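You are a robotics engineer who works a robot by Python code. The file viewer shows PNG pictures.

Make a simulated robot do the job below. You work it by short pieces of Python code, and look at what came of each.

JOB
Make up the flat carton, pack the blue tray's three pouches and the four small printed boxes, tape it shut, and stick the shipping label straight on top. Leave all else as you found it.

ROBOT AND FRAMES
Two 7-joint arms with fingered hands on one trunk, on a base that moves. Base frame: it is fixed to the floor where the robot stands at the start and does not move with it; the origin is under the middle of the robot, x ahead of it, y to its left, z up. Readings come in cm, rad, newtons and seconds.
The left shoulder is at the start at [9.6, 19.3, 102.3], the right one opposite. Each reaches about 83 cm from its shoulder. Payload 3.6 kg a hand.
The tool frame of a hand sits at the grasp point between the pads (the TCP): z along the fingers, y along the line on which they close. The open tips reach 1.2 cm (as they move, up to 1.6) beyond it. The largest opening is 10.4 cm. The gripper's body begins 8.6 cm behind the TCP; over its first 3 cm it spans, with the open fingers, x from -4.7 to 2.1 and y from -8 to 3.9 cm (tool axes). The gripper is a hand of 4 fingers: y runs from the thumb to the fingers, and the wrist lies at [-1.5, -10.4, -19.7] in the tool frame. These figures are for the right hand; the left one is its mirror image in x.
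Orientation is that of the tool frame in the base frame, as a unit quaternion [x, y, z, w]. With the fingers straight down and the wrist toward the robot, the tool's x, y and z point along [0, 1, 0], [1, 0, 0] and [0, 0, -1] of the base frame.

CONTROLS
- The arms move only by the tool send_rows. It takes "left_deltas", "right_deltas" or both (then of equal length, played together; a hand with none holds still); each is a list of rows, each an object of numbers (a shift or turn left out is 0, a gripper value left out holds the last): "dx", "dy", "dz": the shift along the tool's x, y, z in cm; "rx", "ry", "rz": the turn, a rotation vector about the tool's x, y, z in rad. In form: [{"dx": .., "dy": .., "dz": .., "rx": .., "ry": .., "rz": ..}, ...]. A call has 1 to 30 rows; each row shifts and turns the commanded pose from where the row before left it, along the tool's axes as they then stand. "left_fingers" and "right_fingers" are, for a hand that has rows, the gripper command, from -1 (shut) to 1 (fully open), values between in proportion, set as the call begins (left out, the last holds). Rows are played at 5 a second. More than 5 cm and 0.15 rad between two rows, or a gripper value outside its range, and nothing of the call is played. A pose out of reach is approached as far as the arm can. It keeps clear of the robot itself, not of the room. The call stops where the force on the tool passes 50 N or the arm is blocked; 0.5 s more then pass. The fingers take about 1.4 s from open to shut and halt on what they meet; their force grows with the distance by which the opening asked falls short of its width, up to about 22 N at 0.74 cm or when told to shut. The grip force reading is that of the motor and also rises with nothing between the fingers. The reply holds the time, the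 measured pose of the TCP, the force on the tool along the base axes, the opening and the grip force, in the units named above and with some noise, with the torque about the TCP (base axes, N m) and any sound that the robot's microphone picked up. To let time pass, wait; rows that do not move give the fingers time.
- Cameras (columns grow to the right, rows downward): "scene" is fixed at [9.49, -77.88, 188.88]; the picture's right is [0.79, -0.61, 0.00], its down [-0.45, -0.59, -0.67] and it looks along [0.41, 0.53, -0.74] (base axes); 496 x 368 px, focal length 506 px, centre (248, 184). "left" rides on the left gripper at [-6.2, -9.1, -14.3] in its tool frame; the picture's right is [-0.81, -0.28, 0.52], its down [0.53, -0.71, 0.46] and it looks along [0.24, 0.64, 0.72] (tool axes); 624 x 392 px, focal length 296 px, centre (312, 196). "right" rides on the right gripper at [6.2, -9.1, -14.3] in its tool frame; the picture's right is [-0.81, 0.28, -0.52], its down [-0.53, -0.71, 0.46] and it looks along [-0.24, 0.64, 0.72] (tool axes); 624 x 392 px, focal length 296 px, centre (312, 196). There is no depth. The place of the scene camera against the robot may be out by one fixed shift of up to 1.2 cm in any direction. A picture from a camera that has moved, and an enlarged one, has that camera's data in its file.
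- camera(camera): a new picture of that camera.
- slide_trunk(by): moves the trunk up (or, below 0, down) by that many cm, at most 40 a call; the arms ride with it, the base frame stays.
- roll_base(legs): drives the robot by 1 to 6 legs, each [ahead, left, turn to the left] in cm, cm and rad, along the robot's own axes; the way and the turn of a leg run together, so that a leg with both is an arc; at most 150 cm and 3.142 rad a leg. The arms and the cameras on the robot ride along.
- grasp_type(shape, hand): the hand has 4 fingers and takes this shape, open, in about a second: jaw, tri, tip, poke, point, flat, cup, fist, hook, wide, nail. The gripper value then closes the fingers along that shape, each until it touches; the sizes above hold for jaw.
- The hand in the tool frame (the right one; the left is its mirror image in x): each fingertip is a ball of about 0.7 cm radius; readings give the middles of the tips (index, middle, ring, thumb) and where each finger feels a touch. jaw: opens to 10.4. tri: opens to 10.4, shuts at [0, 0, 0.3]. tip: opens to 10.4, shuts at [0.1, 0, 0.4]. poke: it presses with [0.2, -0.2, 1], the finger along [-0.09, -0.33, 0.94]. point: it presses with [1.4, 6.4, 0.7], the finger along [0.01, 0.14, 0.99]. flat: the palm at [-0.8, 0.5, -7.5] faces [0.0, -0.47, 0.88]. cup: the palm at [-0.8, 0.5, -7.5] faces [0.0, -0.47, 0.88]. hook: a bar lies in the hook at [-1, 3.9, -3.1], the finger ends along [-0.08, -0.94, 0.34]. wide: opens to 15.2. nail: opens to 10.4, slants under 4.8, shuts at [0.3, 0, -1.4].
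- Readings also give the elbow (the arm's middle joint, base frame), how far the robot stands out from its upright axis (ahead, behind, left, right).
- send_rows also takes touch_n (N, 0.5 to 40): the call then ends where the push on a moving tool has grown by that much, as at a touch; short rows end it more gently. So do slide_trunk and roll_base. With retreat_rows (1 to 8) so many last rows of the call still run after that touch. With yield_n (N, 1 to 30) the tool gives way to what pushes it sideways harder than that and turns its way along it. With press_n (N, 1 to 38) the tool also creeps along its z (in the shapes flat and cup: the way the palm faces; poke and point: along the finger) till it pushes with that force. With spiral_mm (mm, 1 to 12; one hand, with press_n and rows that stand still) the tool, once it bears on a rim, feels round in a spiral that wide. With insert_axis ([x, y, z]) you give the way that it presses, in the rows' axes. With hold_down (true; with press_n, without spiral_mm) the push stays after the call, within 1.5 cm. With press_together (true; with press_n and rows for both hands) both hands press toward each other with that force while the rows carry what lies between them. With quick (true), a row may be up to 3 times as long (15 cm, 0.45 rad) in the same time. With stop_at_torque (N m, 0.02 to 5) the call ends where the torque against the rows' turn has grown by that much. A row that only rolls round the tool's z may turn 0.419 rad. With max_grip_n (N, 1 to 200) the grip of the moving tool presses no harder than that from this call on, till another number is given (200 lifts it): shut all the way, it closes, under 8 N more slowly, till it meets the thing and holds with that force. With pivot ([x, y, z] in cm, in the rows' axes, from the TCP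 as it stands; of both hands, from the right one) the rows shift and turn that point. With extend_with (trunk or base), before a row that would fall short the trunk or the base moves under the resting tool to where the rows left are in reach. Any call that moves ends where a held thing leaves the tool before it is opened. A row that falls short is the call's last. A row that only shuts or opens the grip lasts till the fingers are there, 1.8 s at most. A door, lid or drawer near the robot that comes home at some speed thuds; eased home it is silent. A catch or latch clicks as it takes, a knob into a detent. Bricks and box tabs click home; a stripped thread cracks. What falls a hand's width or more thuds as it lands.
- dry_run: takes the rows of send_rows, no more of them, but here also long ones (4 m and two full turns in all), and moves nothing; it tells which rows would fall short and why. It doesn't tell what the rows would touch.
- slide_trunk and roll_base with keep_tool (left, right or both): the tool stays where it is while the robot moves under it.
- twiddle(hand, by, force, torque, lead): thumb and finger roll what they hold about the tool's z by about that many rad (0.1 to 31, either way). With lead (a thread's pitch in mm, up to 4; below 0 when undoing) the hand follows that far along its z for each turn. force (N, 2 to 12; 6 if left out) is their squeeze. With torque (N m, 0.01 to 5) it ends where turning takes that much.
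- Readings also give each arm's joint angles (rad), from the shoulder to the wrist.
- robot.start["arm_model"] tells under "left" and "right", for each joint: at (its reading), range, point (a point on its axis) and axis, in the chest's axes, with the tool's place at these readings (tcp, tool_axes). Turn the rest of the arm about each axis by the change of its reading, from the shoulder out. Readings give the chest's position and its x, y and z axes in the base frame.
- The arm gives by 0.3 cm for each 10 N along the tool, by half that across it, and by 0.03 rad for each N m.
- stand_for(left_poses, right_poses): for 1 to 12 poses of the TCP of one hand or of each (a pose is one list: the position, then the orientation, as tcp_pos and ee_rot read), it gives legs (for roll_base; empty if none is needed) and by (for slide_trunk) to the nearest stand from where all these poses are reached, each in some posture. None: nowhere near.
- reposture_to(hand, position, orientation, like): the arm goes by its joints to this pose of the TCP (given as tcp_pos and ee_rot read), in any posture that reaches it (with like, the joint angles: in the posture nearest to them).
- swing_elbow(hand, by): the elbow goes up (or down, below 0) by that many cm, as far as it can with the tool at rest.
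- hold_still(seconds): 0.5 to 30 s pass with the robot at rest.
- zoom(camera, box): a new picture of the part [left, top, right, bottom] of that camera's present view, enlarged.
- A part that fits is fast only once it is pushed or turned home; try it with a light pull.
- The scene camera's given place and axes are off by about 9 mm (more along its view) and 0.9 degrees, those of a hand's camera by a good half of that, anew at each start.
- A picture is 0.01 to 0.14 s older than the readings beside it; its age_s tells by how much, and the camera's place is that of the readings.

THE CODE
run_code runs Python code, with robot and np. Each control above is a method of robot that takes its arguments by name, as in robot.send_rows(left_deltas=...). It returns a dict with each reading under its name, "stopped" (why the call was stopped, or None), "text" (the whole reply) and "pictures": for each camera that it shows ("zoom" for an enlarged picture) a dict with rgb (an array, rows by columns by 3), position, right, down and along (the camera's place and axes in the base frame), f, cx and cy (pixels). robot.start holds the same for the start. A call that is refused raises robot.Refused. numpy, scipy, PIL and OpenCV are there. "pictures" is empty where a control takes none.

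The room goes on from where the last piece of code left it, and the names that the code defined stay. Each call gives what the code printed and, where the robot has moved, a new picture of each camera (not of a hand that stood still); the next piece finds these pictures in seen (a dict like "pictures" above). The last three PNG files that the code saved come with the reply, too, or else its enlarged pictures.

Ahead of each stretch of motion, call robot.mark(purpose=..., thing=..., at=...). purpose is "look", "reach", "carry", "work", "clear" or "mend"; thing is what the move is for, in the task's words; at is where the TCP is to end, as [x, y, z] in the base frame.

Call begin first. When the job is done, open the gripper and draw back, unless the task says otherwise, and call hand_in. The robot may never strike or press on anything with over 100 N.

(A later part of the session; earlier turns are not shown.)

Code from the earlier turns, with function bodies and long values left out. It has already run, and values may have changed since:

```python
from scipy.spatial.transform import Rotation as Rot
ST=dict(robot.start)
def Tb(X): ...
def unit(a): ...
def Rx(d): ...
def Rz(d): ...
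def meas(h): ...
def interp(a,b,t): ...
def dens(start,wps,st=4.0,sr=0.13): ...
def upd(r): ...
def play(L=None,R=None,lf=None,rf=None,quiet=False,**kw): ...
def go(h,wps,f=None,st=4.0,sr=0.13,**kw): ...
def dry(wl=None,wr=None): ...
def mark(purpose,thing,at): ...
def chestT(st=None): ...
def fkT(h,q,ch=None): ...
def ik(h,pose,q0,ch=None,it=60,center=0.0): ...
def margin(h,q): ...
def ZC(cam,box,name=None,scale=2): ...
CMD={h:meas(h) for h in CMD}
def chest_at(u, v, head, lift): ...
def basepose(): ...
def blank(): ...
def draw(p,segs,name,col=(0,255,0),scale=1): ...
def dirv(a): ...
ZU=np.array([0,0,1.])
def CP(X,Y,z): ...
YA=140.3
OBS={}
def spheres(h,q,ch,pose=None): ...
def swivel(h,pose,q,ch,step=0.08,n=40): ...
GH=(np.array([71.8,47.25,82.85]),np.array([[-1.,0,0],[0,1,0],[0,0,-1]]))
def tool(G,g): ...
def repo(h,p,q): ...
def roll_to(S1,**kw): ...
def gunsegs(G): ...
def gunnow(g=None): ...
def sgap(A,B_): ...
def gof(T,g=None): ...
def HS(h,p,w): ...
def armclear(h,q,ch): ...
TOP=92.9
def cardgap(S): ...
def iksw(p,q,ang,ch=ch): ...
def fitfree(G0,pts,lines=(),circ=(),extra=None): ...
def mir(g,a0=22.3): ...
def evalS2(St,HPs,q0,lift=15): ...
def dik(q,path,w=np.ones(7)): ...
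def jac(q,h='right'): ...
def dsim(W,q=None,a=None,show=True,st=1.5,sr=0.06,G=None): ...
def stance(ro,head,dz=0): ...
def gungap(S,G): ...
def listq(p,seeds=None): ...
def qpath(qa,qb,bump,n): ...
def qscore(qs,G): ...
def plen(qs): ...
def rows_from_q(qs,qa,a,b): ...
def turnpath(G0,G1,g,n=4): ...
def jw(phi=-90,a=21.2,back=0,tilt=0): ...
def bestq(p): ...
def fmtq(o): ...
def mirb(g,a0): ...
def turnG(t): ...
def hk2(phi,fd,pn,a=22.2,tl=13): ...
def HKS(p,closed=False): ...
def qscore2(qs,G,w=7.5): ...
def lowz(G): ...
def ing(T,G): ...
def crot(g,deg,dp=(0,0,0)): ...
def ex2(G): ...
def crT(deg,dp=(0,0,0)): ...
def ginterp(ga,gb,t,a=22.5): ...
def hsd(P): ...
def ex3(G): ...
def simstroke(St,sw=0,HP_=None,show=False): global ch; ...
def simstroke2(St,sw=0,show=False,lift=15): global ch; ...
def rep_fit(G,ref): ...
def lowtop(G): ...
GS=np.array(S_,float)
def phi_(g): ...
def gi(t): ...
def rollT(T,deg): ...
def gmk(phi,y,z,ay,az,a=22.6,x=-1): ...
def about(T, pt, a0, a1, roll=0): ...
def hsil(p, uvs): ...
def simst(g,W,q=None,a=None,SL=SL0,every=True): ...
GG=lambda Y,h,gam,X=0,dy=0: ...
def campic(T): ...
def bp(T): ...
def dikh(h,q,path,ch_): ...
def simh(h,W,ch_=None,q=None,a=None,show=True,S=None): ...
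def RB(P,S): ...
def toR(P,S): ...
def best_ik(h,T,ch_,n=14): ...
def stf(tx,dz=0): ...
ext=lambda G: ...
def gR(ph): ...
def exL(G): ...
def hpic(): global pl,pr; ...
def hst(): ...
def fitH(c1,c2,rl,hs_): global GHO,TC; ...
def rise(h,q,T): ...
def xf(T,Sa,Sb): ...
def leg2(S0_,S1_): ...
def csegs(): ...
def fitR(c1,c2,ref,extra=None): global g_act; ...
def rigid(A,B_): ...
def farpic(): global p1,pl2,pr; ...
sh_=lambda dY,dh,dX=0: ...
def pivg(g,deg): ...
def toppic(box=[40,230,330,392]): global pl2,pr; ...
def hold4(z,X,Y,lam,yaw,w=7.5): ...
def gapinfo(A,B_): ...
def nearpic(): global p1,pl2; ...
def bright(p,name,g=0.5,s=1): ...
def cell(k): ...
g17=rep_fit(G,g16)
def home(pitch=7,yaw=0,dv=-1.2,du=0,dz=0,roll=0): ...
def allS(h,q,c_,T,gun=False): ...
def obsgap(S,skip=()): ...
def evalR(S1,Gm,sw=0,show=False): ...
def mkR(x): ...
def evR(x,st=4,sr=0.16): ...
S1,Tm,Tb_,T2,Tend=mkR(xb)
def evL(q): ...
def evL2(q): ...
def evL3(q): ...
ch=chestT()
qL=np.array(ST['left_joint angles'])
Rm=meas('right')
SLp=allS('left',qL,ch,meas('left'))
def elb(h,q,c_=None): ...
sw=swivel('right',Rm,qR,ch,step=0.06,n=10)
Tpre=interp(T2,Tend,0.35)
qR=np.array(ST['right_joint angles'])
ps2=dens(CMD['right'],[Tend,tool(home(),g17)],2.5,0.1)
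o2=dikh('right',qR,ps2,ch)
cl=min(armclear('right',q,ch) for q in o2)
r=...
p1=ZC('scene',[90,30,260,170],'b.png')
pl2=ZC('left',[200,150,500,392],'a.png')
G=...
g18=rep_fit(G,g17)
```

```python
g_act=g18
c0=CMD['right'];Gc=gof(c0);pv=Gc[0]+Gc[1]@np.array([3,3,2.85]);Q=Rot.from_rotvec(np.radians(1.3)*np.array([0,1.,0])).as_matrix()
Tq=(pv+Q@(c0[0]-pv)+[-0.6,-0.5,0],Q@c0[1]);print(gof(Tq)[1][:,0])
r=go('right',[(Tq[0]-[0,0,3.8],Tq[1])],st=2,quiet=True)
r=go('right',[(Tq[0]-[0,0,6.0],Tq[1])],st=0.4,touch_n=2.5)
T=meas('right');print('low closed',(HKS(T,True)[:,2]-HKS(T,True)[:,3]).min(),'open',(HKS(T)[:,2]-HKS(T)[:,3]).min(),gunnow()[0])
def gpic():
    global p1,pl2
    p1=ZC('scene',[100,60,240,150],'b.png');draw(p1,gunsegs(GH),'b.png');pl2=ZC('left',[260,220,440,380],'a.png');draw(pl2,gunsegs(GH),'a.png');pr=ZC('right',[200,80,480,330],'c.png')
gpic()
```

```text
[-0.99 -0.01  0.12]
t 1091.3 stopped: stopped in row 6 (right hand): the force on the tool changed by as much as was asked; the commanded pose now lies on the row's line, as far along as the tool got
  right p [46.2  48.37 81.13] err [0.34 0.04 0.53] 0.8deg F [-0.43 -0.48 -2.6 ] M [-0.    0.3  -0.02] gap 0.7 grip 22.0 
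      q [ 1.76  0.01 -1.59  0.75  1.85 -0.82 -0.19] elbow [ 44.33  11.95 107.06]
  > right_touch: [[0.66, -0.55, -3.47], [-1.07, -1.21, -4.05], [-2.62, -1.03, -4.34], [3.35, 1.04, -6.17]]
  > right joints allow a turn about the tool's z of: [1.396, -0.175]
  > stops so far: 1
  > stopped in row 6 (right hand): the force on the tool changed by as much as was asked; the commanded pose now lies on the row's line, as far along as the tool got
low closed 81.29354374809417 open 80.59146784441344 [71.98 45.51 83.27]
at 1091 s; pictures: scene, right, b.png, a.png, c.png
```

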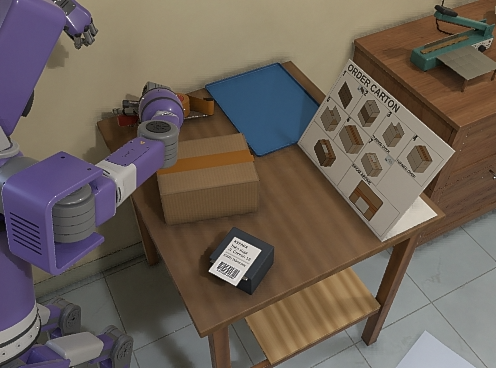

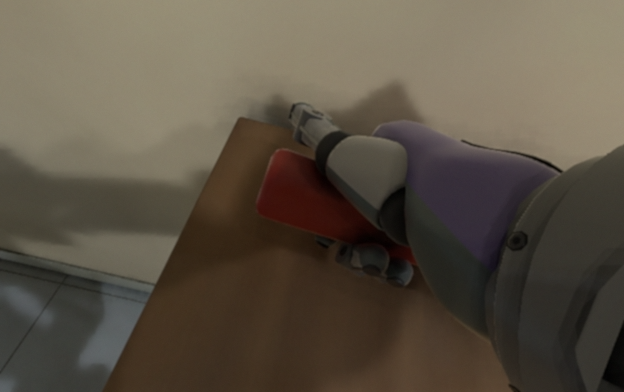

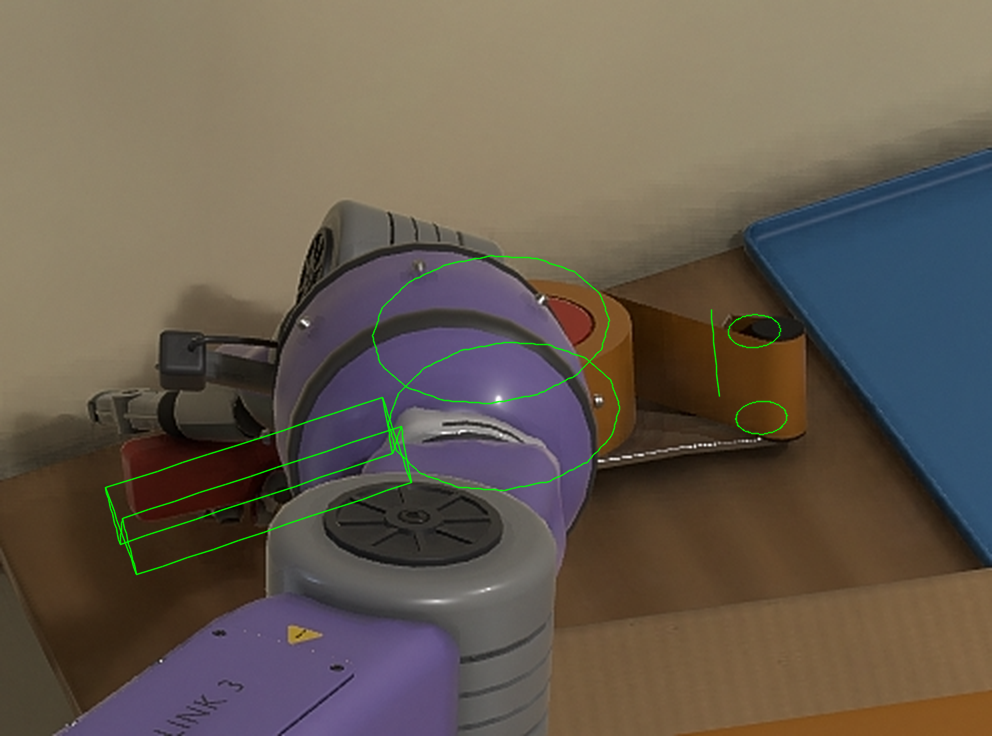

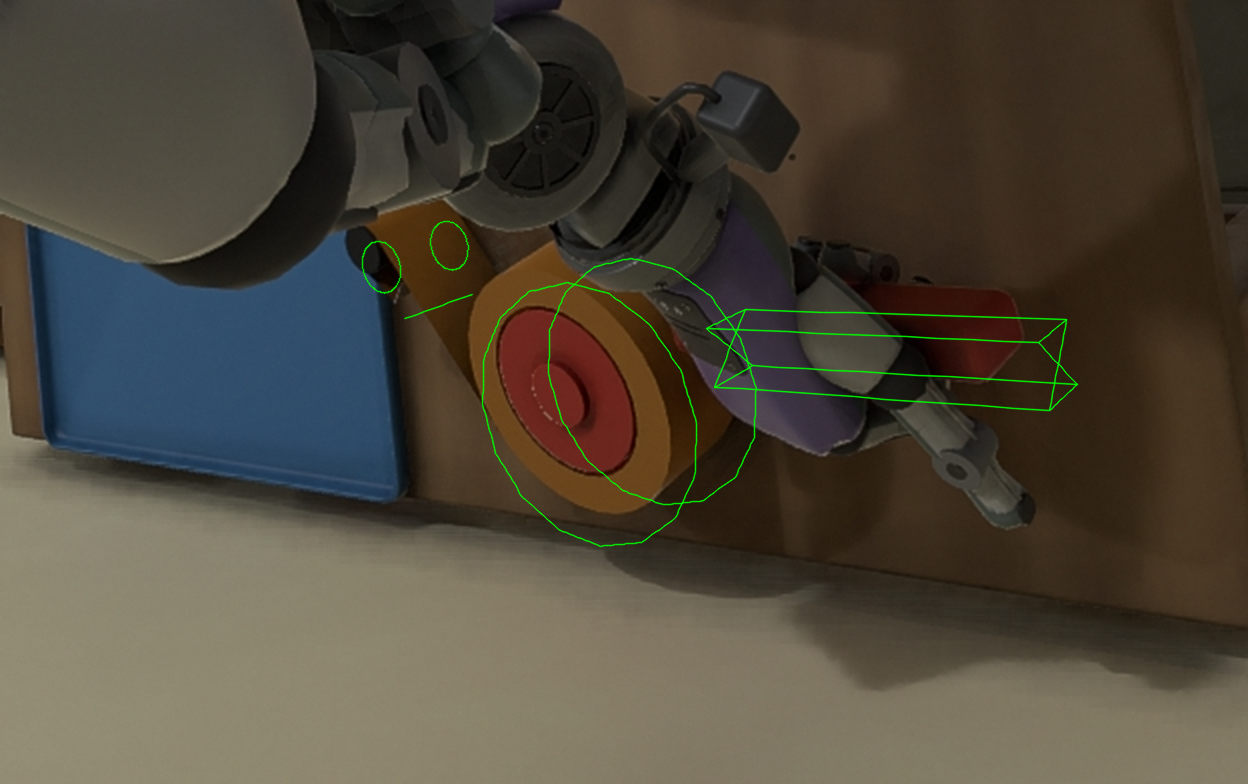

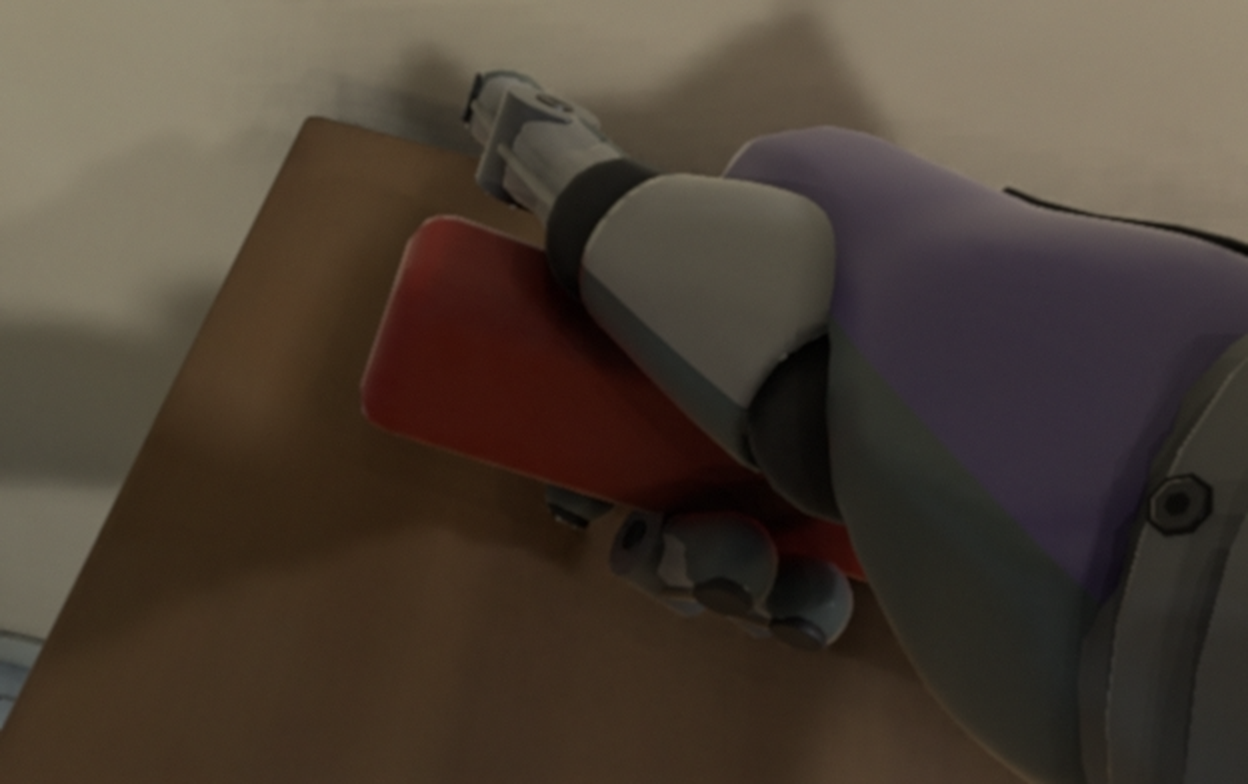

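```python
CMD['right']=(np.array([Tq[0][0],Tq[0][1],meas('right')[0][2]]),Tq[1])
mark('clear','tape gun',CMD['right'][0]+[0,2,12])
w=CMD['right']
r=play(R=[w]*3,rf=0.0,quiet=True);print(ST['right_fingertips'],r.get('right_touch'),Tb(ST['right_force']))
r=play(R=[w]*4,rf=1.0);print(ST['right_fingertips'])
gpic()
```

```text
[[0.74, 1.53, -2.54], [-0.94, 0.94, -2.63], [-2.73, -0.02, -3.27], [4.92, 4.88, -4.34]] [[0.81, 1.32, -2.79], [-0.87, 0.93, -3.25], [-2.45, 0.42, -3.49], [3.41, 1.32, -5.79]] [ 1.12 -0.01  0.  ]
t 1095.2 stopped: None
  right p [46.02 48.61 81.14] err [0.15 0.28 0.01] 0.3deg F [ 0.2   0.64 -0.5 ] M [-0.05 -0.01  0.05] gap 4.02 grip 0.1 
      q [ 1.76  0.   -1.59  0.73  1.86 -0.83 -0.2 ] elbow [ 44.31  12.26 106.98]
  > left_mean force: [-0.05, -0.09, 0.04]
  > right_mean force: [-0.09, 0.24, -0.87]
  > right_touch: [-, -, [-2.88, 2.59, -1.56], -]
  > right joints allow a turn about the tool's z of: [1.396, -0.175]
  > stops so far: 1
[[0.77, 3.31, -1.59], [-1.02, 3.64, -1.0], [-2.86, 3.23, -1.53], [4.96, 4.8, -4.23]]
at 1095 s; pictures: scene, right, b.png, a.png, c.png
```

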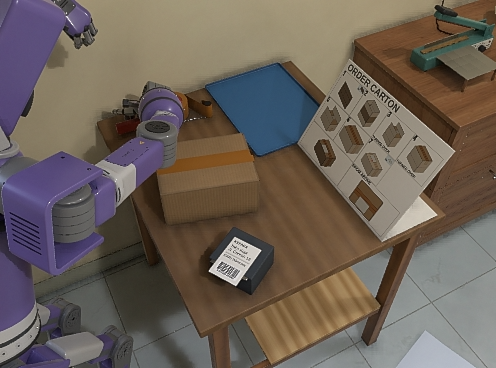

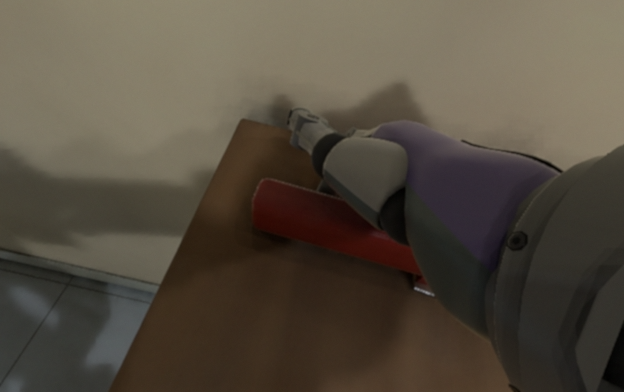

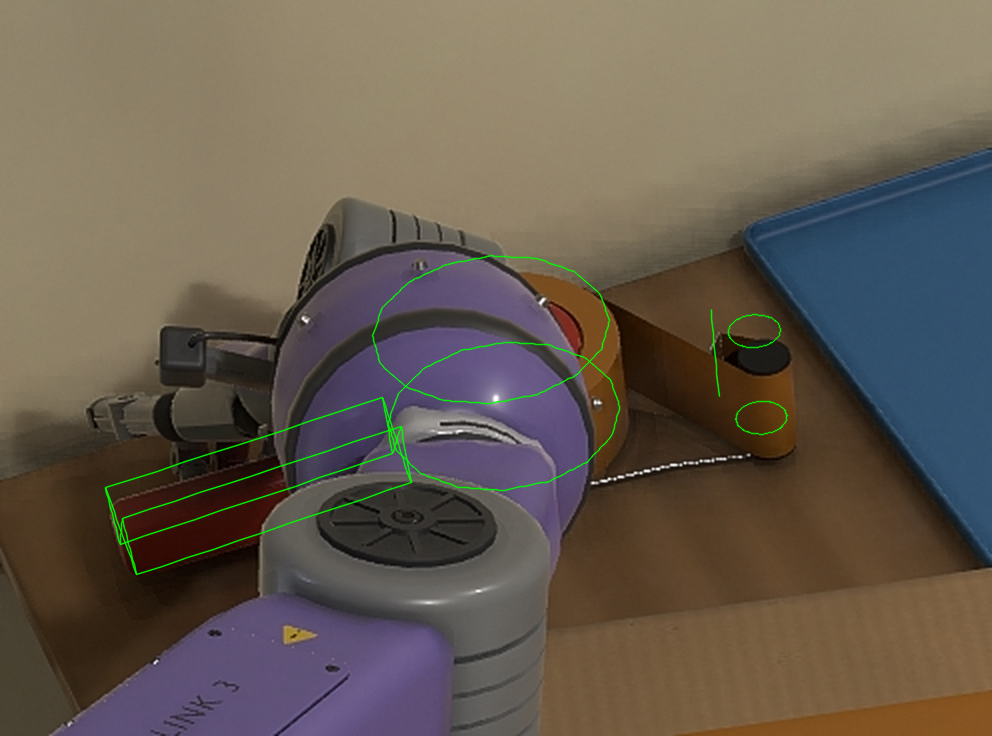

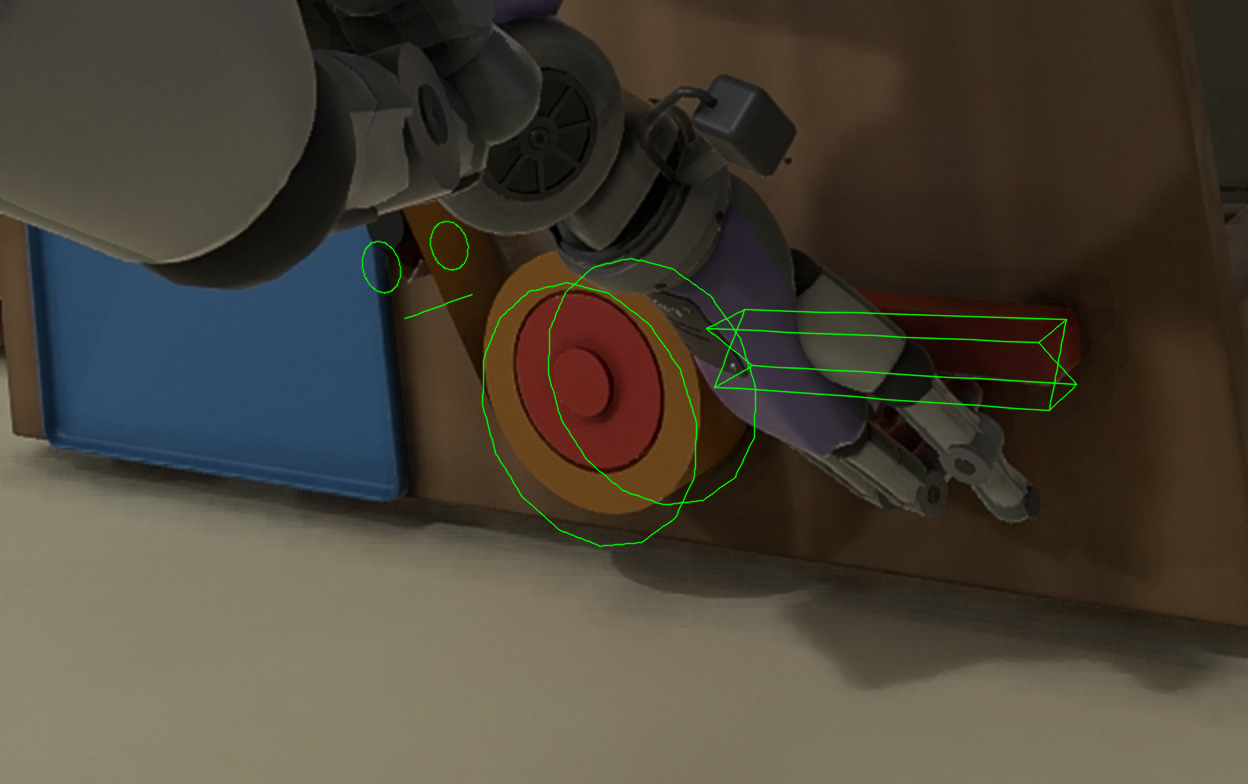

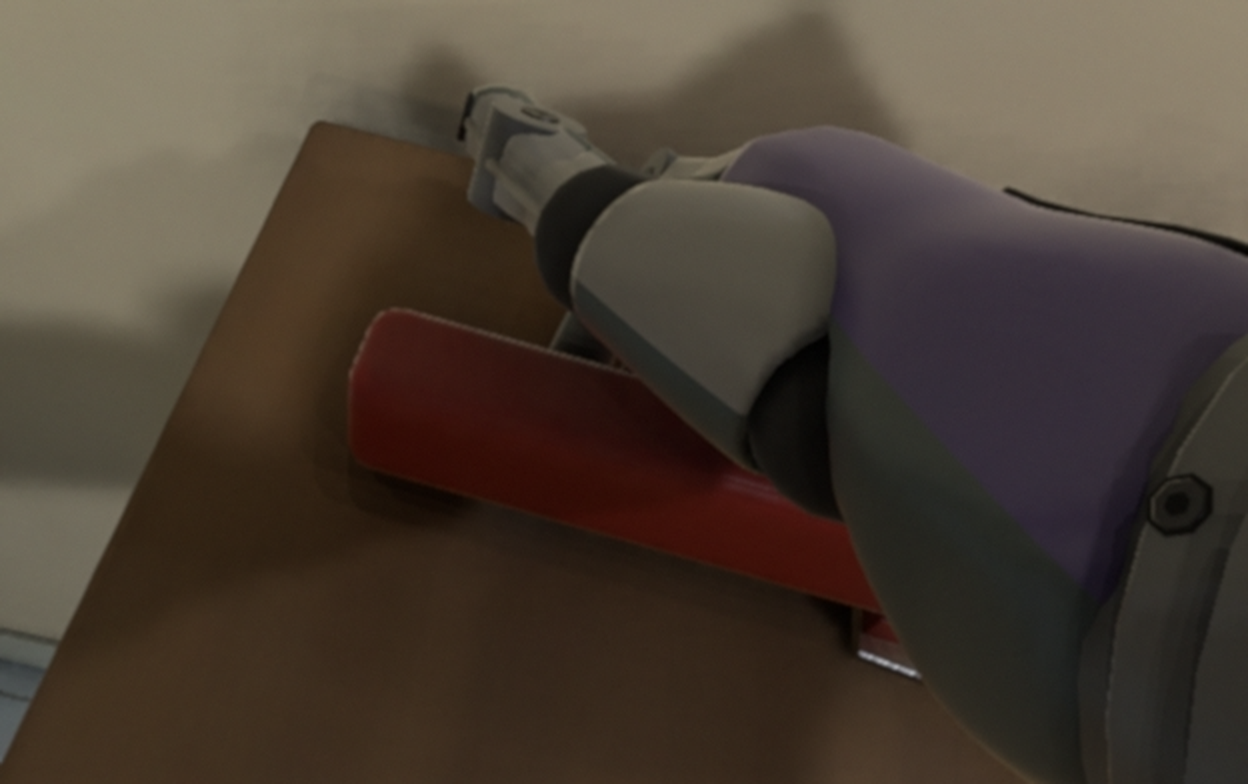

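```python
c0=CMD['right']
r=go('right',[(c0[0]+[-0.2,1.5,0.1],c0[1])],st=0.6,quiet=True);print(r.get('right_touch'),Tb(ST['right_force']))
r=go('right',[(c0[0]+[-0.4,1.7,4],c0[1]),(c0[0]+[-1,0,12],c0[1])],st=2.5)
gpic()
```

```text
None [0.36 0.26 0.7 ]
t 1098.5 stopped: None
  right p [45.05 48.58 93.22] err [0.18 0.26 0.09] 0.2deg F [-0.59 -0.71  0.2 ] M [ 0.02 -0.03  0.03] gap 4.01 grip 0.1 
      q [ 1.97  0.11 -1.58  1.02  1.83 -0.93  0.08] elbow [ 47.32  10.14 113.94]
  > right joints allow a turn about the tool's z of: [1.222, -0.524]
  > stops so far: 1
at 1099 s; pictures: scene, right, b.png, a.png, c.png
```

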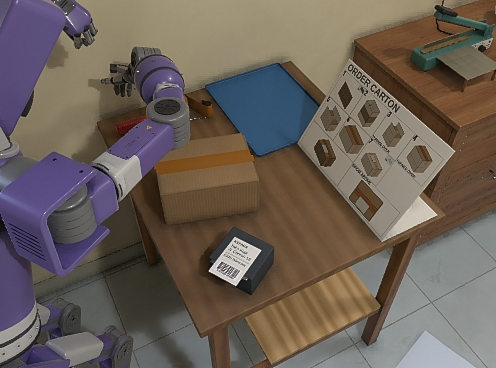

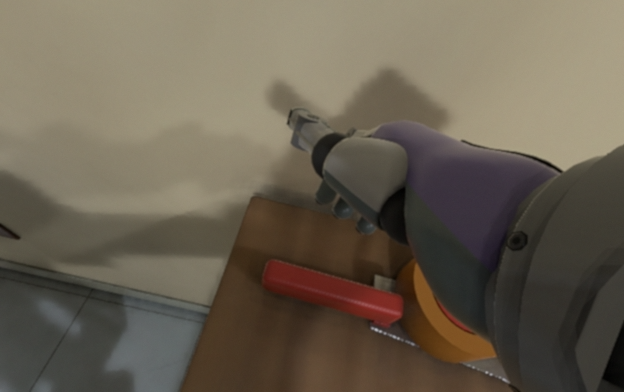

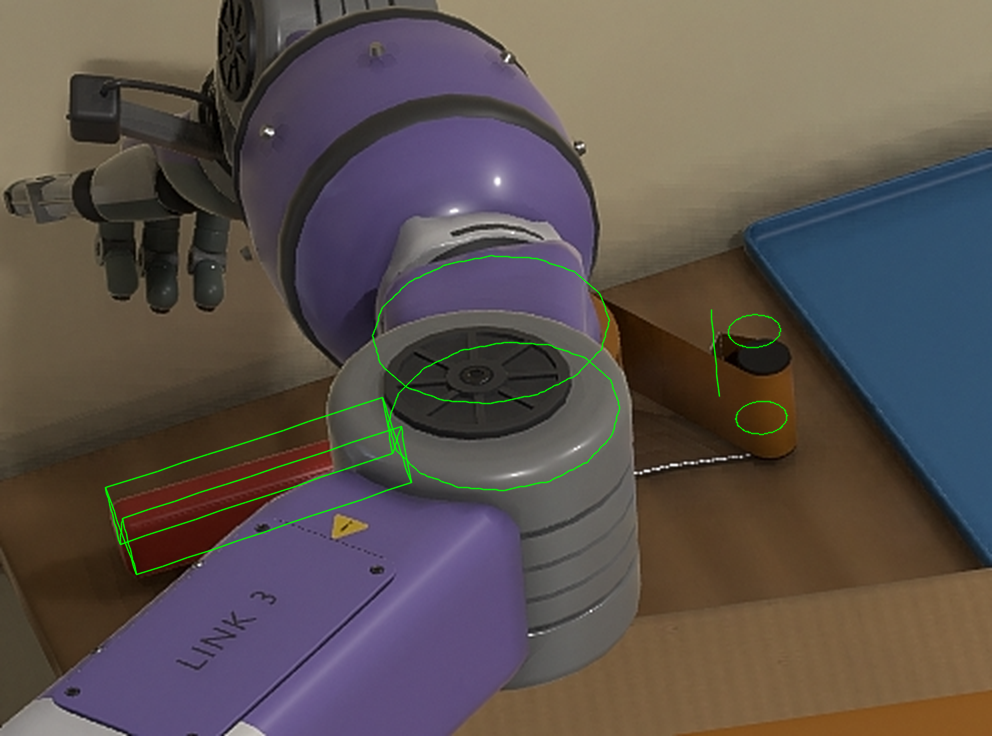

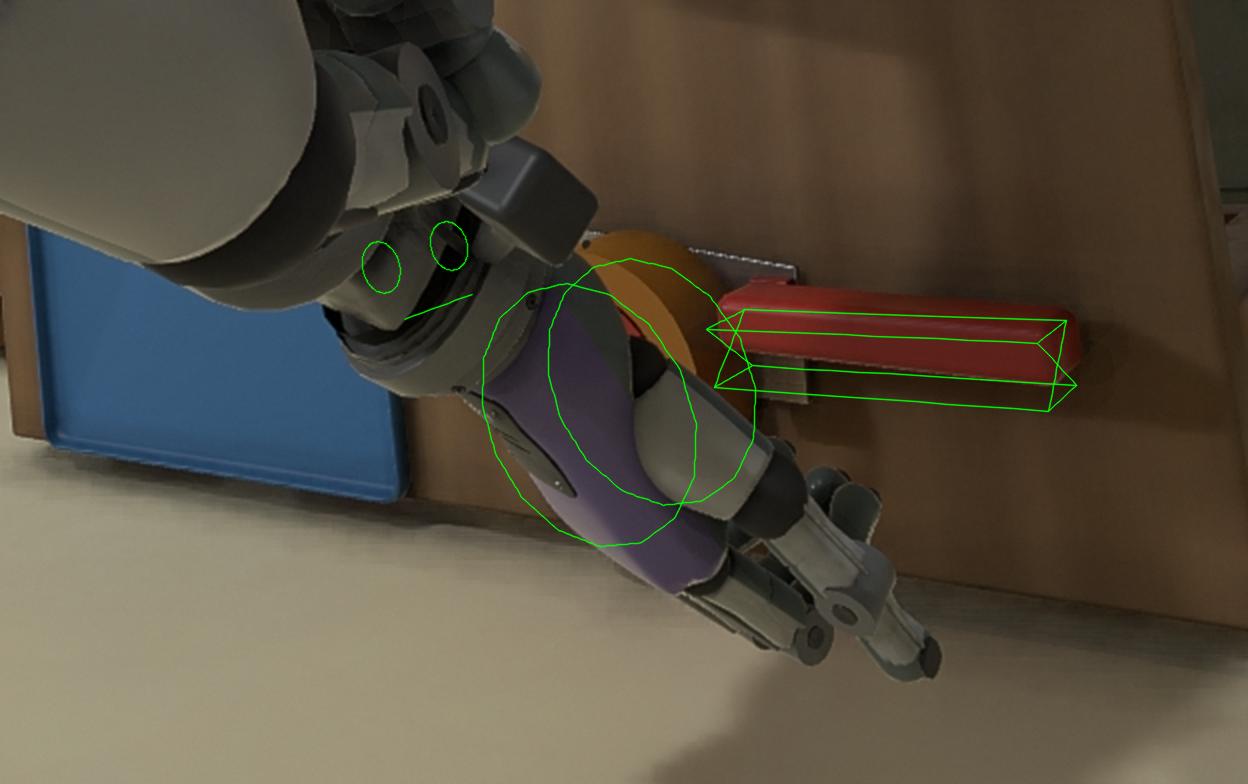

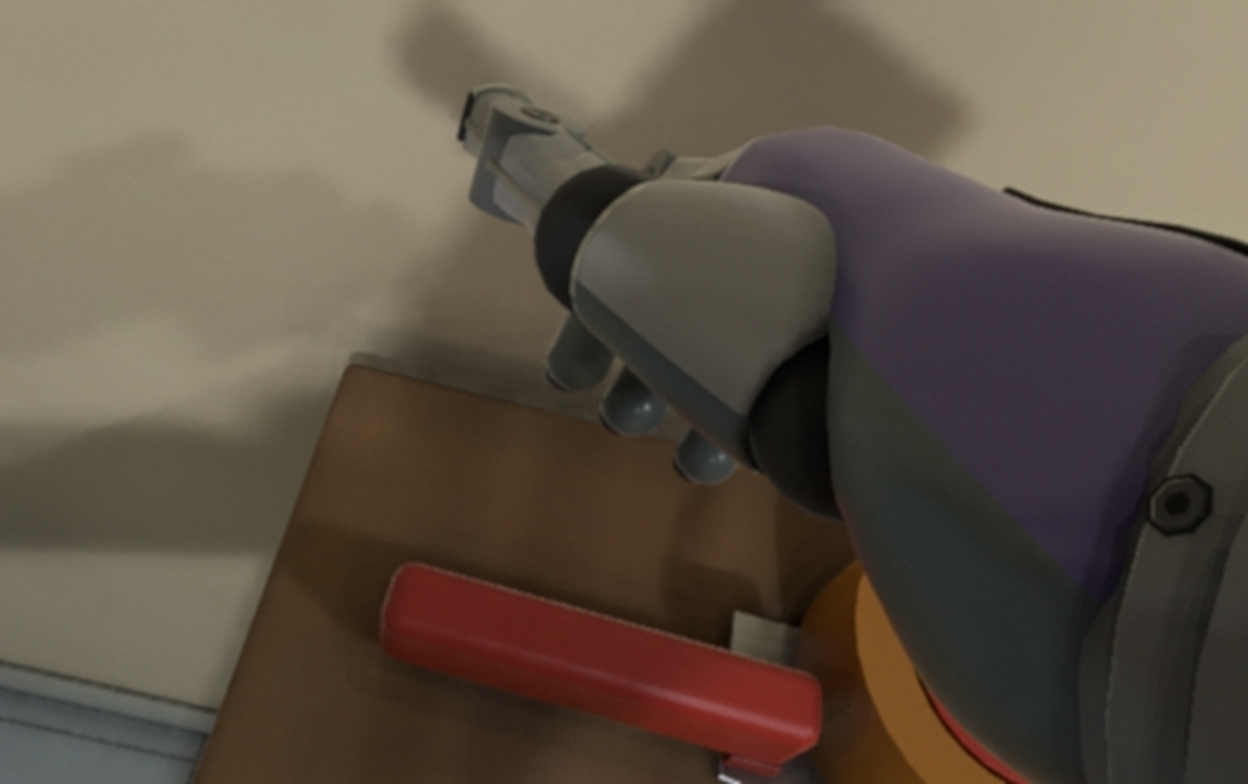

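```python
OBS['gun']=((57.5,50.5,83),0,(15.8,7.2,3.2))
LC=np.array([(54.12,-7.28,87.5),(57.98,-13.81,87.5),(48.21,-19.58,87.5),(44.32,-12.97,87.5)])
def labframe(LC):
    c=LC.mean(0);l=unit((LC[0]-LC[3])+(LC[1]-LC[2]));w=(LC[0]-LC[1])+(LC[3]-LC[2]);w=unit(w-l*(w@l));return (c,np.column_stack([l,w,np.cross(l,w)]))
LB=labframe(LC);print(LB[0],np.degrees(np.arctan2(LB[1][1,0],LB[1][0,0])))
HLn,HWd=5.7,3.8
def lgrip(hd,dl=0.95,dw=1.15,pit=0):
    z=dirv(hd);y=-ZU;R_=np.column_stack([np.cross(y,z),y,z])@Rx(-pit);P=np.array([-HLn+dl,-HWd+dw,0])
    return (P-R_@np.array([0.1,0,0.4]),R_)
def lplace(th,X=-4.75,Y=0,dz=0,dyaw=0):
    R0=Rz(YA-180+dyaw);c=CP(X,Y,TOP+dz);e=np.array([0,HWd,0]);R_=R0@Rx(-th);return (c+R0@e-R_@e,R_)
S1=basepose();ch=chestT()
for S_ in[S1,(2,-5,25),(0,-12,20),(-5,-12,10),(-5,-5,10),(-8,-15,0)]:
    c_=chest_at(*S_,15)
    for hd in(45,65):
        g=lgrip(hd);Tp=tool(LB,g);Tl=tool(lplace(19),g);o=best_ik('right',Tp,c_,8);out=[]
        for m,q in o[:3]:
            ps_=dens(Tp,[(Tp[0]+[0,0,10],Tp[1]),(Tl[0]+[0,0,4],Tl[1]),Tl],3,0.12);oo=dikh('right',q,ps_,c_)
            out.append((m,round(min(margin('right',x) for x in oo),2),round(float(np.linalg.norm(fkT('right',oo[-1],c_)[0]-Tl[0])),1),q.round(1).tolist(),min(armclear('right',x,c_) for x in oo)[0]))
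        print(np.round(S_),hd,out[:2])
```

```text
[ 51.16 -13.41  87.5 ] 30.352821136415077
[ 5.  6. 33.] 45 [(0.51, 0.0, 6.4, [-0.6, 0.6, 1.0, 1.8, -1.1, 1.3, -1.6], 9.6), (0.44, 0.0, 6.3, [-0.3, 0.4, 1.1, 1.8, -1.3, 1.6, -1.4], 5.8)]
[ 5.  6. 33.] 65 [(0.49, 0.0, 7.0, [-0.6, 0.8, 0.9, 1.6, -1.0, 1.5, -1.8], 12.0), (0.41, 0.0, 7.0, [-0.7, 0.9, 0.9, 1.6, -0.9, 1.4, -1.9], 12.0)]
[ 2 -5 25] 45 [(0.45, 0.03, 0.0, [-0.1, 0.6, 0.7, 2.1, -1.5, 1.3, -1.1], 7.8), (0.45, 0.01, 4.2, [-0.6, 1.0, 0.6, 2.1, -1.1, 0.8, -1.3], 15.1)]
[ 2 -5 25] 65 [(0.69, 0.03, 0.0, [-0.4, 1.2, 0.5, 1.8, -0.9, 1.0, -1.6], 16.0), (0.69, 0.03, 0.0, [-0.4, 1.2, 0.5, 1.8, -0.9, 1.1, -1.6], 16.0)]
[  0 -12  20] 45 [(0.42, 0.02, 12.2, [-0.5, 1.6, 0.3, 2.1, -0.5, 0.2, -1.6], 17.8), (0.42, 0.02, 0.0, [0.1, 0.7, 0.3, 2.1, -1.7, 1.1, -0.9], 10.3)]
[  0 -12  20] 65 [(0.68, 0.18, 0.0, [0.5, 1.3, -0.4, 1.8, -1.0, 0.9, -1.4], 10.3), (0.61, 0.1, 0.0, [0.4, 0.8, 0.1, 1.8, -1.4, 1.4, -1.2], 9.1)]
[ -5 -12  10] 45 [(0.69, 0.05, 0.0, [0.9, 1.1, -0.8, 1.8, -1.4, 0.7, -0.9], 14.1), (0.69, 0.01, 0.0, [0.7, 0.8, -0.2, 1.8, -1.6, 1.1, -0.9], 13.6)]
[ -5 -12  10] 65 [(0.86, 0.39, 0.0, [1.1, 1.0, -0.8, 1.5, -1.2, 1.1, -1.4], 15.4), (0.58, 0.18, 0.0, [0.9, 0.7, -0.3, 1.5, -1.5, 1.4, -1.3], 13.4)]
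[-5 -5 10] 45 [(0.77, 0.03, 0.0, [0.8, 1.2, -0.6, 1.7, -1.2, 0.8, -1.2], 13.7), (0.77, 0.01, 0.0, [0.6, 0.8, -0.1, 1.7, -1.5, 1.2, -1.1], 13.3)]
[-5 -5 10] 65 [(0.73, 0.4, 0.0, [1.0, 1.0, -0.7, 1.4, -1.1, 1.3, -1.5], 14.8), (0.48, 0.25, 0.0, [0.9, 0.8, -0.2, 1.4, -1.4, 1.5, -1.4], 13.2)]
[ -8 -15   0] 45 [(0.93, 0.13, 0.0, [1.4, 0.8, -1.2, 1.6, -1.3, 0.8, -0.9], 14.1), (0.86, 0.01, 0.0, [1.0, 0.5, -0.6, 1.6, -1.7, 1.2, -0.9], 14.1)]
[ -8 -15   0] 65 [(0.8, 0.31, 0.0, [1.4, 0.6, -1.0, 1.2, -1.2, 1.2, -1.4], 16.0), (0.69, 0.27, 0.0, [1.3, 0.5, -0.8, 1.2, -1.4, 1.3, -1.4], 16.0)]
at 1099 s; pictures: none, as the robot has not moved
```

```python
qR=np.array(ST['right_joint angles']);qL=np.array(ST['left_joint angles'])
def twin(q): 
    q=q.copy();q[4]+=-np.pi*np.sign(q[4]);q[5]*=-1;q[6]+=-np.pi*np.sign(q[6]);return q
gL=lgrip(65);Tp=tool(LB,gL);Tl=tool(lplace(19),gL);Tpre=(Tp[0]-8*Tp[1][:,2]+[0,0,1.0],Tp[1]);print(Tp[0],Tl[0])
for S2_ in[(-5,-9,10),(-4,-12,10),(-3,-14,12),(-6,-6,12)]:
    c2=chest_at(*S2_,15);Thi=xf((Tpre[0]+[0,0,17],Tpre[1]),S2_,S1)
    qt,e,_=ik('right',Thi,twin(np.array([1.3,0.9,-0.8,1.5,-1.2,1.1,-1.4])),ch)
    U0=(CMD['right'][0]+[1,-4,9],CMD['right'][1]);q0_=dikh('right',qR,dens(CMD['right'],[U0],2,.1),ch)[-1]
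    W=[U0]+[fkT('right',q0_*(1-t)+qt*t,ch)[:2] for t in(.33,.66)]+[Thi]
    ps1=dens(CMD['right'],W,3,0.12);o1=dikh('right',qR,ps1,ch);c_1=min(obsgap(np.r_[spheres('right',q,ch),HS('right',p,6)],('gun',)) for q,p in zip(o1,ps1));g_1=min(sgap(np.r_[spheres('right',q,ch),HS('right',p,6)],SLp) for q,p in zip(o1,ps1))
    ps2=dens(xf(Thi,S1,S2_),[Tpre,Tp],3,0.12);o2=dikh('right',o1[-1],ps2,c2)
    ps3=dens(Tp,[(Tp[0]+[0,0,10],Tp[1]),(Tl[0]+[0,0,4],Tl[1]),Tl],3,0.12);o3=dikh('right',o2[-1],ps3,c2)
    print(S2_,len(ps1),c_1,g_1,'M',[round(min(margin('right',x) for x in o),2) for o in(o1,o2,o3)],o2[-1].round(1),o3[-1].round(1),'E%.1f'%np.linalg.norm(fkT('right',o3[-1],c2)[0]-Tl[0]),elb('right',o2[-1],c2).round(0),elb('right',o3[-1],c2).round(0))
    print([w[0].round(0).tolist() for w in W])
```

```text
[ 48.34 -18.5   87.5 ] [49.58  8.91 95.1 ]
(-5, -9, 10) 26 (5.0, 'carton') 3.9 M [0.37, 0.27, 0.15] [ 1.7  1.1 -1.7  1.5  2.5 -0.9  1.5] [ 2.1  0.3 -2.   1.   2.  -0.6  2.9] E22.9 [ 26. -50. 111.] [ 37. -29. 117.]
[[46.0, 44.0, 102.0], [51.0, 36.0, 103.0], [57.0, 24.0, 104.0], [61.0, 11.0, 106.0]]
(-4, -12, 10) 26 (5.2, 'carton') 3.9 M [0.39, 0.3, 0.01] [ 1.8  1.1 -1.7  1.6  2.5 -0.8  1.5] [ 2.2 -0.1 -2.1  0.6  2.1 -0.8  3. ] E20.3 [ 27. -53. 111.] [ 36. -18. 119.]
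[[46.0, 44.0, 102.0], [50.0, 36.0, 103.0], [56.0, 26.0, 104.0], [59.0, 13.0, 106.0]]
(-3, -14, 12) 26 (5.0, 'carton') 3.9 M [0.41, 0.31, 0.21] [ 1.8  1.1 -1.8  1.6  2.5 -0.8  1.6] [ 2.1  0.4 -2.   1.   2.  -0.6  2.8] E26.8 [ 29. -54. 111.] [ 39. -35. 117.]
[[46.0, 44.0, 102.0], [50.0, 36.0, 103.0], [55.0, 25.0, 104.0], [58.0, 13.0, 105.0]]
(-6, -6, 12) 26 (4.4, 'carton') 3.9 M [0.37, 0.23, 0.0] [ 1.7  1.2 -1.7  1.4  2.6 -1.   1.4] [ 2.2  1.  -2.   1.7  1.6 -0.6  3. ] E25.2 [ 25. -47. 111.] [ 29. -44. 118.]
[[46.0, 44.0, 102.0], [53.0, 35.0, 103.0], [60.0, 22.0, 103.0], [64.0, 6.0, 105.0]]
at 1099 s; pictures: none, as the robot has not moved
```

```python
for S2_ in[(-5,-9,10),(-4,-12,10)]:
  c2=chest_at(*S2_,15);Thi=xf((Tpre[0]+[0,0,17],Tpre[1]),S2_,S1)
  qt,e,_=ik('right',Thi,np.array([1.3,0.9,-0.8,1.5,-1.2,1.1,-1.4]),ch)
  sw=swivel('right',Thi,qt,ch,step=0.15,n=5);sw.sort(key=lambda q:elb('right',q)[2])
  for qt in sw[::2]:
    ps2=dens(xf(Thi,S1,S2_),[Tpre,Tp],3,0.12);o2=dikh('right',qt,ps2,c2)
    ps3=dens(Tp,[(Tp[0]+[0,0,10],Tp[1]),(Tl[0]+[0,0,4],Tl[1]),Tl],3,0.12);o3=dikh('right',o2[-1],ps3,c2)
    o1=[qR*(1-t)+qt*t for t in np.linspace(0,1,15)];ps1=[fkT('right',q,ch)[:2] for q in o1]
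    c_1=min(obsgap(np.r_[spheres('right',q,ch),HS('right',p,6)],('gun',)) for q,p in zip(o1,ps1));g_1=min(sgap(np.r_[spheres('right',q,ch),HS('right',p,6)],SLp) for q,p in zip(o1,ps1))
    print(S2_,qt.round(1),c_1,g_1,'M',[round(min(margin('right',x) for x in o),2) for o in(o2,o3)],o2[-1].round(1),o3[-1].round(1),'q6min %.2f'%min(x[5] for x in o3),'E%.1f'%np.linalg.norm(fkT('right',o3[-1],c2)[0]-Tl[0]),elb('right',o2[-1],c2).round(0),elb('right',o3[-1],c2).round(0))
print([p[0].round(0).tolist() for p in ps1[::2]])
```

```text
(-5, -9, 10) [ 1.2  0.8  0.   1.5 -1.4  2.  -1.1] (3.7, 'wall') 11.2 M [0.09, 0.06] [ 0.9  0.6 -0.   1.5 -1.6  1.7 -1.3] [ 1.2  0.1 -0.8  1.8 -2.8  1.7  0.2] q6min 1.60 E0.0 [ 20. -41.  93.] [ 27. -23.  94.]
(-5, -9, 10) [ 1.2  1.  -0.3  1.5 -1.2  1.7 -1.1] (5.5, 'wall') 11.2 M [0.32, 0.24] [ 0.9  0.8 -0.4  1.5 -1.4  1.4 -1.3] [ 1.4  0.2 -1.   1.8 -2.6  1.6  0.5] q6min 1.30 E0.0 [ 21. -46.  97.] [ 31. -26.  98.]
(-5, -9, 10) [ 1.3  1.1 -0.5  1.5 -1.   1.6 -1.2] (6.5, 'wall') 11.2 M [0.48, 0.36] [ 1.   1.  -0.7  1.5 -1.2  1.2 -1.4] [ 1.5  0.3 -1.2  1.8 -2.5  1.5  0.6] q6min 1.08 E0.0 [ 22. -49. 101.] [ 33. -28. 102.]
(-5, -9, 10) [ 1.5  1.2 -0.8  1.5 -0.9  1.5 -1.3] (6.9, 'carton') 11.2 M [0.58, 0.46] [ 1.2  1.  -1.   1.5 -1.   1.1 -1.5] [ 1.7  0.3 -1.4  1.8 -2.4  1.4  0.7] q6min 0.91 E0.0 [ 23. -50. 105.] [ 35. -29. 107.]
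(-5, -9, 10) [ 1.7  1.3 -1.1  1.5 -0.8  1.4 -1.4] (6.9, 'carton') 11.2 M [0.64, 0.46] [ 1.4  1.1 -1.3  1.5 -0.8  1.  -1.6] [ 1.9  0.3 -1.6  1.8 -2.3  1.2  0.9] q6min 0.77 E0.0 [ 24. -50. 107.] [ 36. -29. 112.]
(-5, -9, 10) [ 1.9  1.3 -1.4  1.5 -0.7  1.4 -1.4] (6.9, 'carton') 11.2 M [0.69, 0.46] [ 1.6  1.1 -1.6  1.5 -0.7  1.  -1.6] [ 2.1  0.3 -1.8  1.8 -2.2  1.1  1. ] q6min 0.61 E0.0 [ 25. -50. 110.] [ 37. -28. 118.]
(-4, -12, 10) [ 1.1  0.8  0.   1.6 -1.4  1.9 -1. ] (3.6, 'wall') 11.2 M [0.14, 0.02] [ 0.8  0.6 -0.1  1.6 -1.7  1.6 -1.3] [ 1.2 -0.  -0.8  1.8 -2.8  1.7  0.3] q6min 1.59 E0.0 [ 21. -44.  92.] [ 28. -23.  95.]
(-4, -12, 10) [ 1.2  1.  -0.3  1.6 -1.2  1.7 -1.1] (5.4, 'wall') 11.2 M [0.39, 0.2] [ 0.9  0.8 -0.4  1.6 -1.4  1.4 -1.3] [ 1.4  0.1 -1.   1.8 -2.7  1.6  0.5] q6min 1.29 E0.0 [ 22. -49.  97.] [ 32. -26.  99.]
(-4, -12, 10) [ 1.3  1.1 -0.6  1.6 -1.   1.5 -1.2] (6.5, 'wall') 11.2 M [0.56, 0.34] [ 1.   0.9 -0.7  1.6 -1.2  1.2 -1.3] [ 1.6  0.2 -1.2  1.8 -2.5  1.5  0.6] q6min 1.07 E0.0 [ 23. -51. 101.] [ 35. -28. 103.]
(-4, -12, 10) [ 1.5  1.2 -0.9  1.6 -0.9  1.4 -1.2] (6.9, 'carton') 11.2 M [0.66, 0.45] [ 1.2  1.  -1.   1.6 -1.   1.  -1.4] [ 1.7  0.2 -1.4  1.8 -2.4  1.4  0.8] q6min 0.90 E0.0 [ 24. -52. 104.] [ 36. -29. 107.]
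(-4, -12, 10) [ 1.7  1.3 -1.2  1.6 -0.8  1.3 -1.3] (6.9, 'carton') 11.2 M [0.72, 0.46] [ 1.4  1.1 -1.3  1.6 -0.9  0.9 -1.5] [ 1.9  0.3 -1.6  1.8 -2.3  1.2  0.9] q6min 0.75 E0.0 [ 25. -53. 107.] [ 38. -29. 112.]
(-4, -12, 10) [ 2.   1.3 -1.5  1.6 -0.7  1.3 -1.3] (6.9, 'carton') 11.2 M [0.77, 0.46] [ 1.6  1.1 -1.6  1.6 -0.7  0.9 -1.6] [ 2.1  0.2 -1.9  1.8 -2.2  1.1  1.1] q6min 0.58 E0.0 [ 27. -53. 110.] [ 38. -28. 118.]
[[45.0, 48.0, 93.0], [59.0, 48.0, 96.0], [70.0, 45.0, 102.0], [75.0, 41.0, 110.0], [73.0, 36.0, 116.0], [69.0, 30.0, 117.0], [63.0, 23.0, 113.0], [59.0, 13.0, 106.0]]
at 1099 s; pictures: none, as the robot has not moved
```

```python
S2=(-4.5,-10.5,10);c2=chest_at(*S2,15);Thi=xf((Tpre[0]+[0,0,17],Tpre[1]),S2,S1)
qt,e,_=ik('right',Thi,np.array([1.55,1.2,-0.9,1.55,-0.9,1.45,-1.25]),ch);print(qt.round(2),e)
o1=[qR*(1-t)+qt*t for t in np.linspace(0,1,15)];ps1=[fkT('right',q,ch)[:2] for q in o1]
print(min(obsgap(np.r_[spheres('right',q,ch),HKS(p)]) for q,p in zip(o1,ps1)),min(cardgap(np.r_[spheres('right',q,ch),HKS(p)]) for q,p in zip(o1,ps1)))
mark('reach','shipping label',Tp[0])
try:
    r=repo('right',Thi,qt)
    r=upd(robot.grasp_type(shape='tip',hand='right'));print(ST['right_fingertips'])
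    qR=np.array(ST['right_joint angles']);Rm=meas('right');Lm=meas('left')
    gp=[(obsgap(np.r_[spheres('right',qR,chest_at(*s,15)),HS('right',xf(Rm,S1,s),10.4)]),obsgap(allS('left',qL,chest_at(*s,15),xf(Lm,S1,s)))) for s in[tuple(np.array(S1)*(1-t)+np.array(S2)*t) for t in(0,.25,.5,.75,1)]];print(gp)
    if min(min(a[0],b[0]) for a,b in gp)>3: r=roll_to(S2)
except robot.Refused as e: print('refused',e)
```

```text
[ 1.53  1.23 -0.89  1.51 -0.87  1.44 -1.27] 9.399476679261258e-06
Traceback (most recent call last):
  File "code649", line 4, in <module>
    print(min(obsgap(np.r_[spheres('right',q,ch),HKS(p)]) for q,p in zip(o1,ps1)),min(cardgap(np.r_[spheres('right',q,ch),HKS(p)]) for q,p in zip(o1,ps1)))
                                                                                  ~~~^^^^^^^^^^^^^^^^^^^^^^^^^^^^^^^^^^^^^^^^^^^^^^^^^^^^^^^^^^^^^^^^^^^^^
  File "code649", line 4, in <genexpr>
    print(min(obsgap(np.r_[spheres('right',q,ch),HKS(p)]) for q,p in zip(o1,ps1)),min(cardgap(np.r_[spheres('right',q,ch),HKS(p)]) for q,p in zip(o1,ps1)))
                                                                                      ~~~~~~~^^^^^^^^^^^^^^^^^^^^^^^^^^^^^^^^^^^^^
  File "code383", line 6, in cardgap
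    d=unit(ct_-b_);L=np.linalg.norm(ct_-b_);P=S[:,:3]-b_
           ~~~^~~
numpy._core._exceptions._UFuncNoLoopError: ufunc 'subtract' did not contain a loop with signature matching types (dtype('float64'), dtype('<U32')) -> None
at 1099 s; pictures: none, as the robot has not moved
```

```python
def cardgap(S):
    p0=np.array([90.1,0,80.]);p1_=np.array([104,0,107.]);d=unit(p1_-p0);L=np.linalg.norm(p1_-p0);P=S[:,:3]-p0
    t=np.clip(P@d,0,L);Q=p0+t[:,None]*d;Q[:,1]=np.clip(S[:,1],-22,20);return round(float((np.linalg.norm(S[:,:3]-Q,axis=1)-S[:,3]).min()),1)
cg=min(cardgap(np.r_[spheres('right',q,ch),HKS(p)]) for q,p in zip(o1,ps1));og=min(obsgap(np.r_[spheres('right',q,ch),HKS(p)]) for q,p in zip(o1,ps1));print(cg,og)
if cg>5 and og[0]>3:
  mark('reach','shipping label',Tp[0])
  try:
    r=repo('right',Thi,qt)
    r=upd(robot.grasp_type(shape='tip',hand='right'));print(ST['right_fingertips'])
    qR=np.array(ST['right_joint angles']);Rm=meas('right');Lm=meas('left')
    gp=[(obsgap(np.r_[spheres('right',qR,chest_at(*s,15)),HS('right',xf(Rm,S1,s),10.4)]),obsgap(allS('left',qL,chest_at(*s,15),xf(Lm,S1,s)))) for s in[tuple(np.array(S1)*(1-t)+np.array(S2)*t) for t in(0,.25,.5,.75,1)]];print(gp)
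    if min(min(a[0],b[0]) for a,b in gp)>3: r=roll_to(S2)
  except robot.Refused as e: print('refused',e)
```

```text
24.6 (4.9, 'carton')
t 1102.3 stopped: None
  right p [ 60.35  12.02 105.56] err [-0.01  0.04  0.06] 0.4deg F [-0.61 -0.61  0.1 ] M [0.01 0.01 0.  ] gap 4.01 grip 0.0 
      q [ 1.52  1.23 -0.88  1.52 -0.87  1.44 -1.27] elbow [ 46.06 -24.1  112.08]
  > stops so far: 1
[[-0.07, 5.6, 0.25], [-0.9, -0.18, -4.18], [-2.51, -0.74, -5.19], [0.47, -5.47, 0.26]]
[((5.2, 'carton'), (4.7, 'wall')), ((5.9, 'carton'), (9.3, 'wall')), ((10.4, 'label'), (14.3, 'wall')), ((10.6, 'label'), (19.9, 'wall')), ((12.6, 'printer'), (25.8, 'wall'))]
t 1105.8 stopped: None
  left p [ 37.15   6.38 122.7 ] err [  0.61 -31.08   0.07] 22.6deg F [-0.15  0.28 -0.4 ] M [-0.    0.02 -0.04] gap 0.01 grip 21.6 
      q [ 2.73  0.68 -1.5   1.77 -1.08  1.5   2.59] elbow [ 15.7   30.63 133.08]
  right p [ 49.52 -26.24 105.6 ] err [-10.84 -38.22   0.1 ] 22.6deg F [ 0.5  -1.13 -0.1 ] M [-0.01 -0.03  0.01] gap 9.7 grip 0.1 
      q [ 1.52  1.23 -0.88  1.51 -0.87  1.44 -1.27] elbow [ 22.82 -54.38 111.99]
  > stops so far: 1
base [ -4.7 -10.5  10.4]
at 1106 s; pictures: scene, right, left
```

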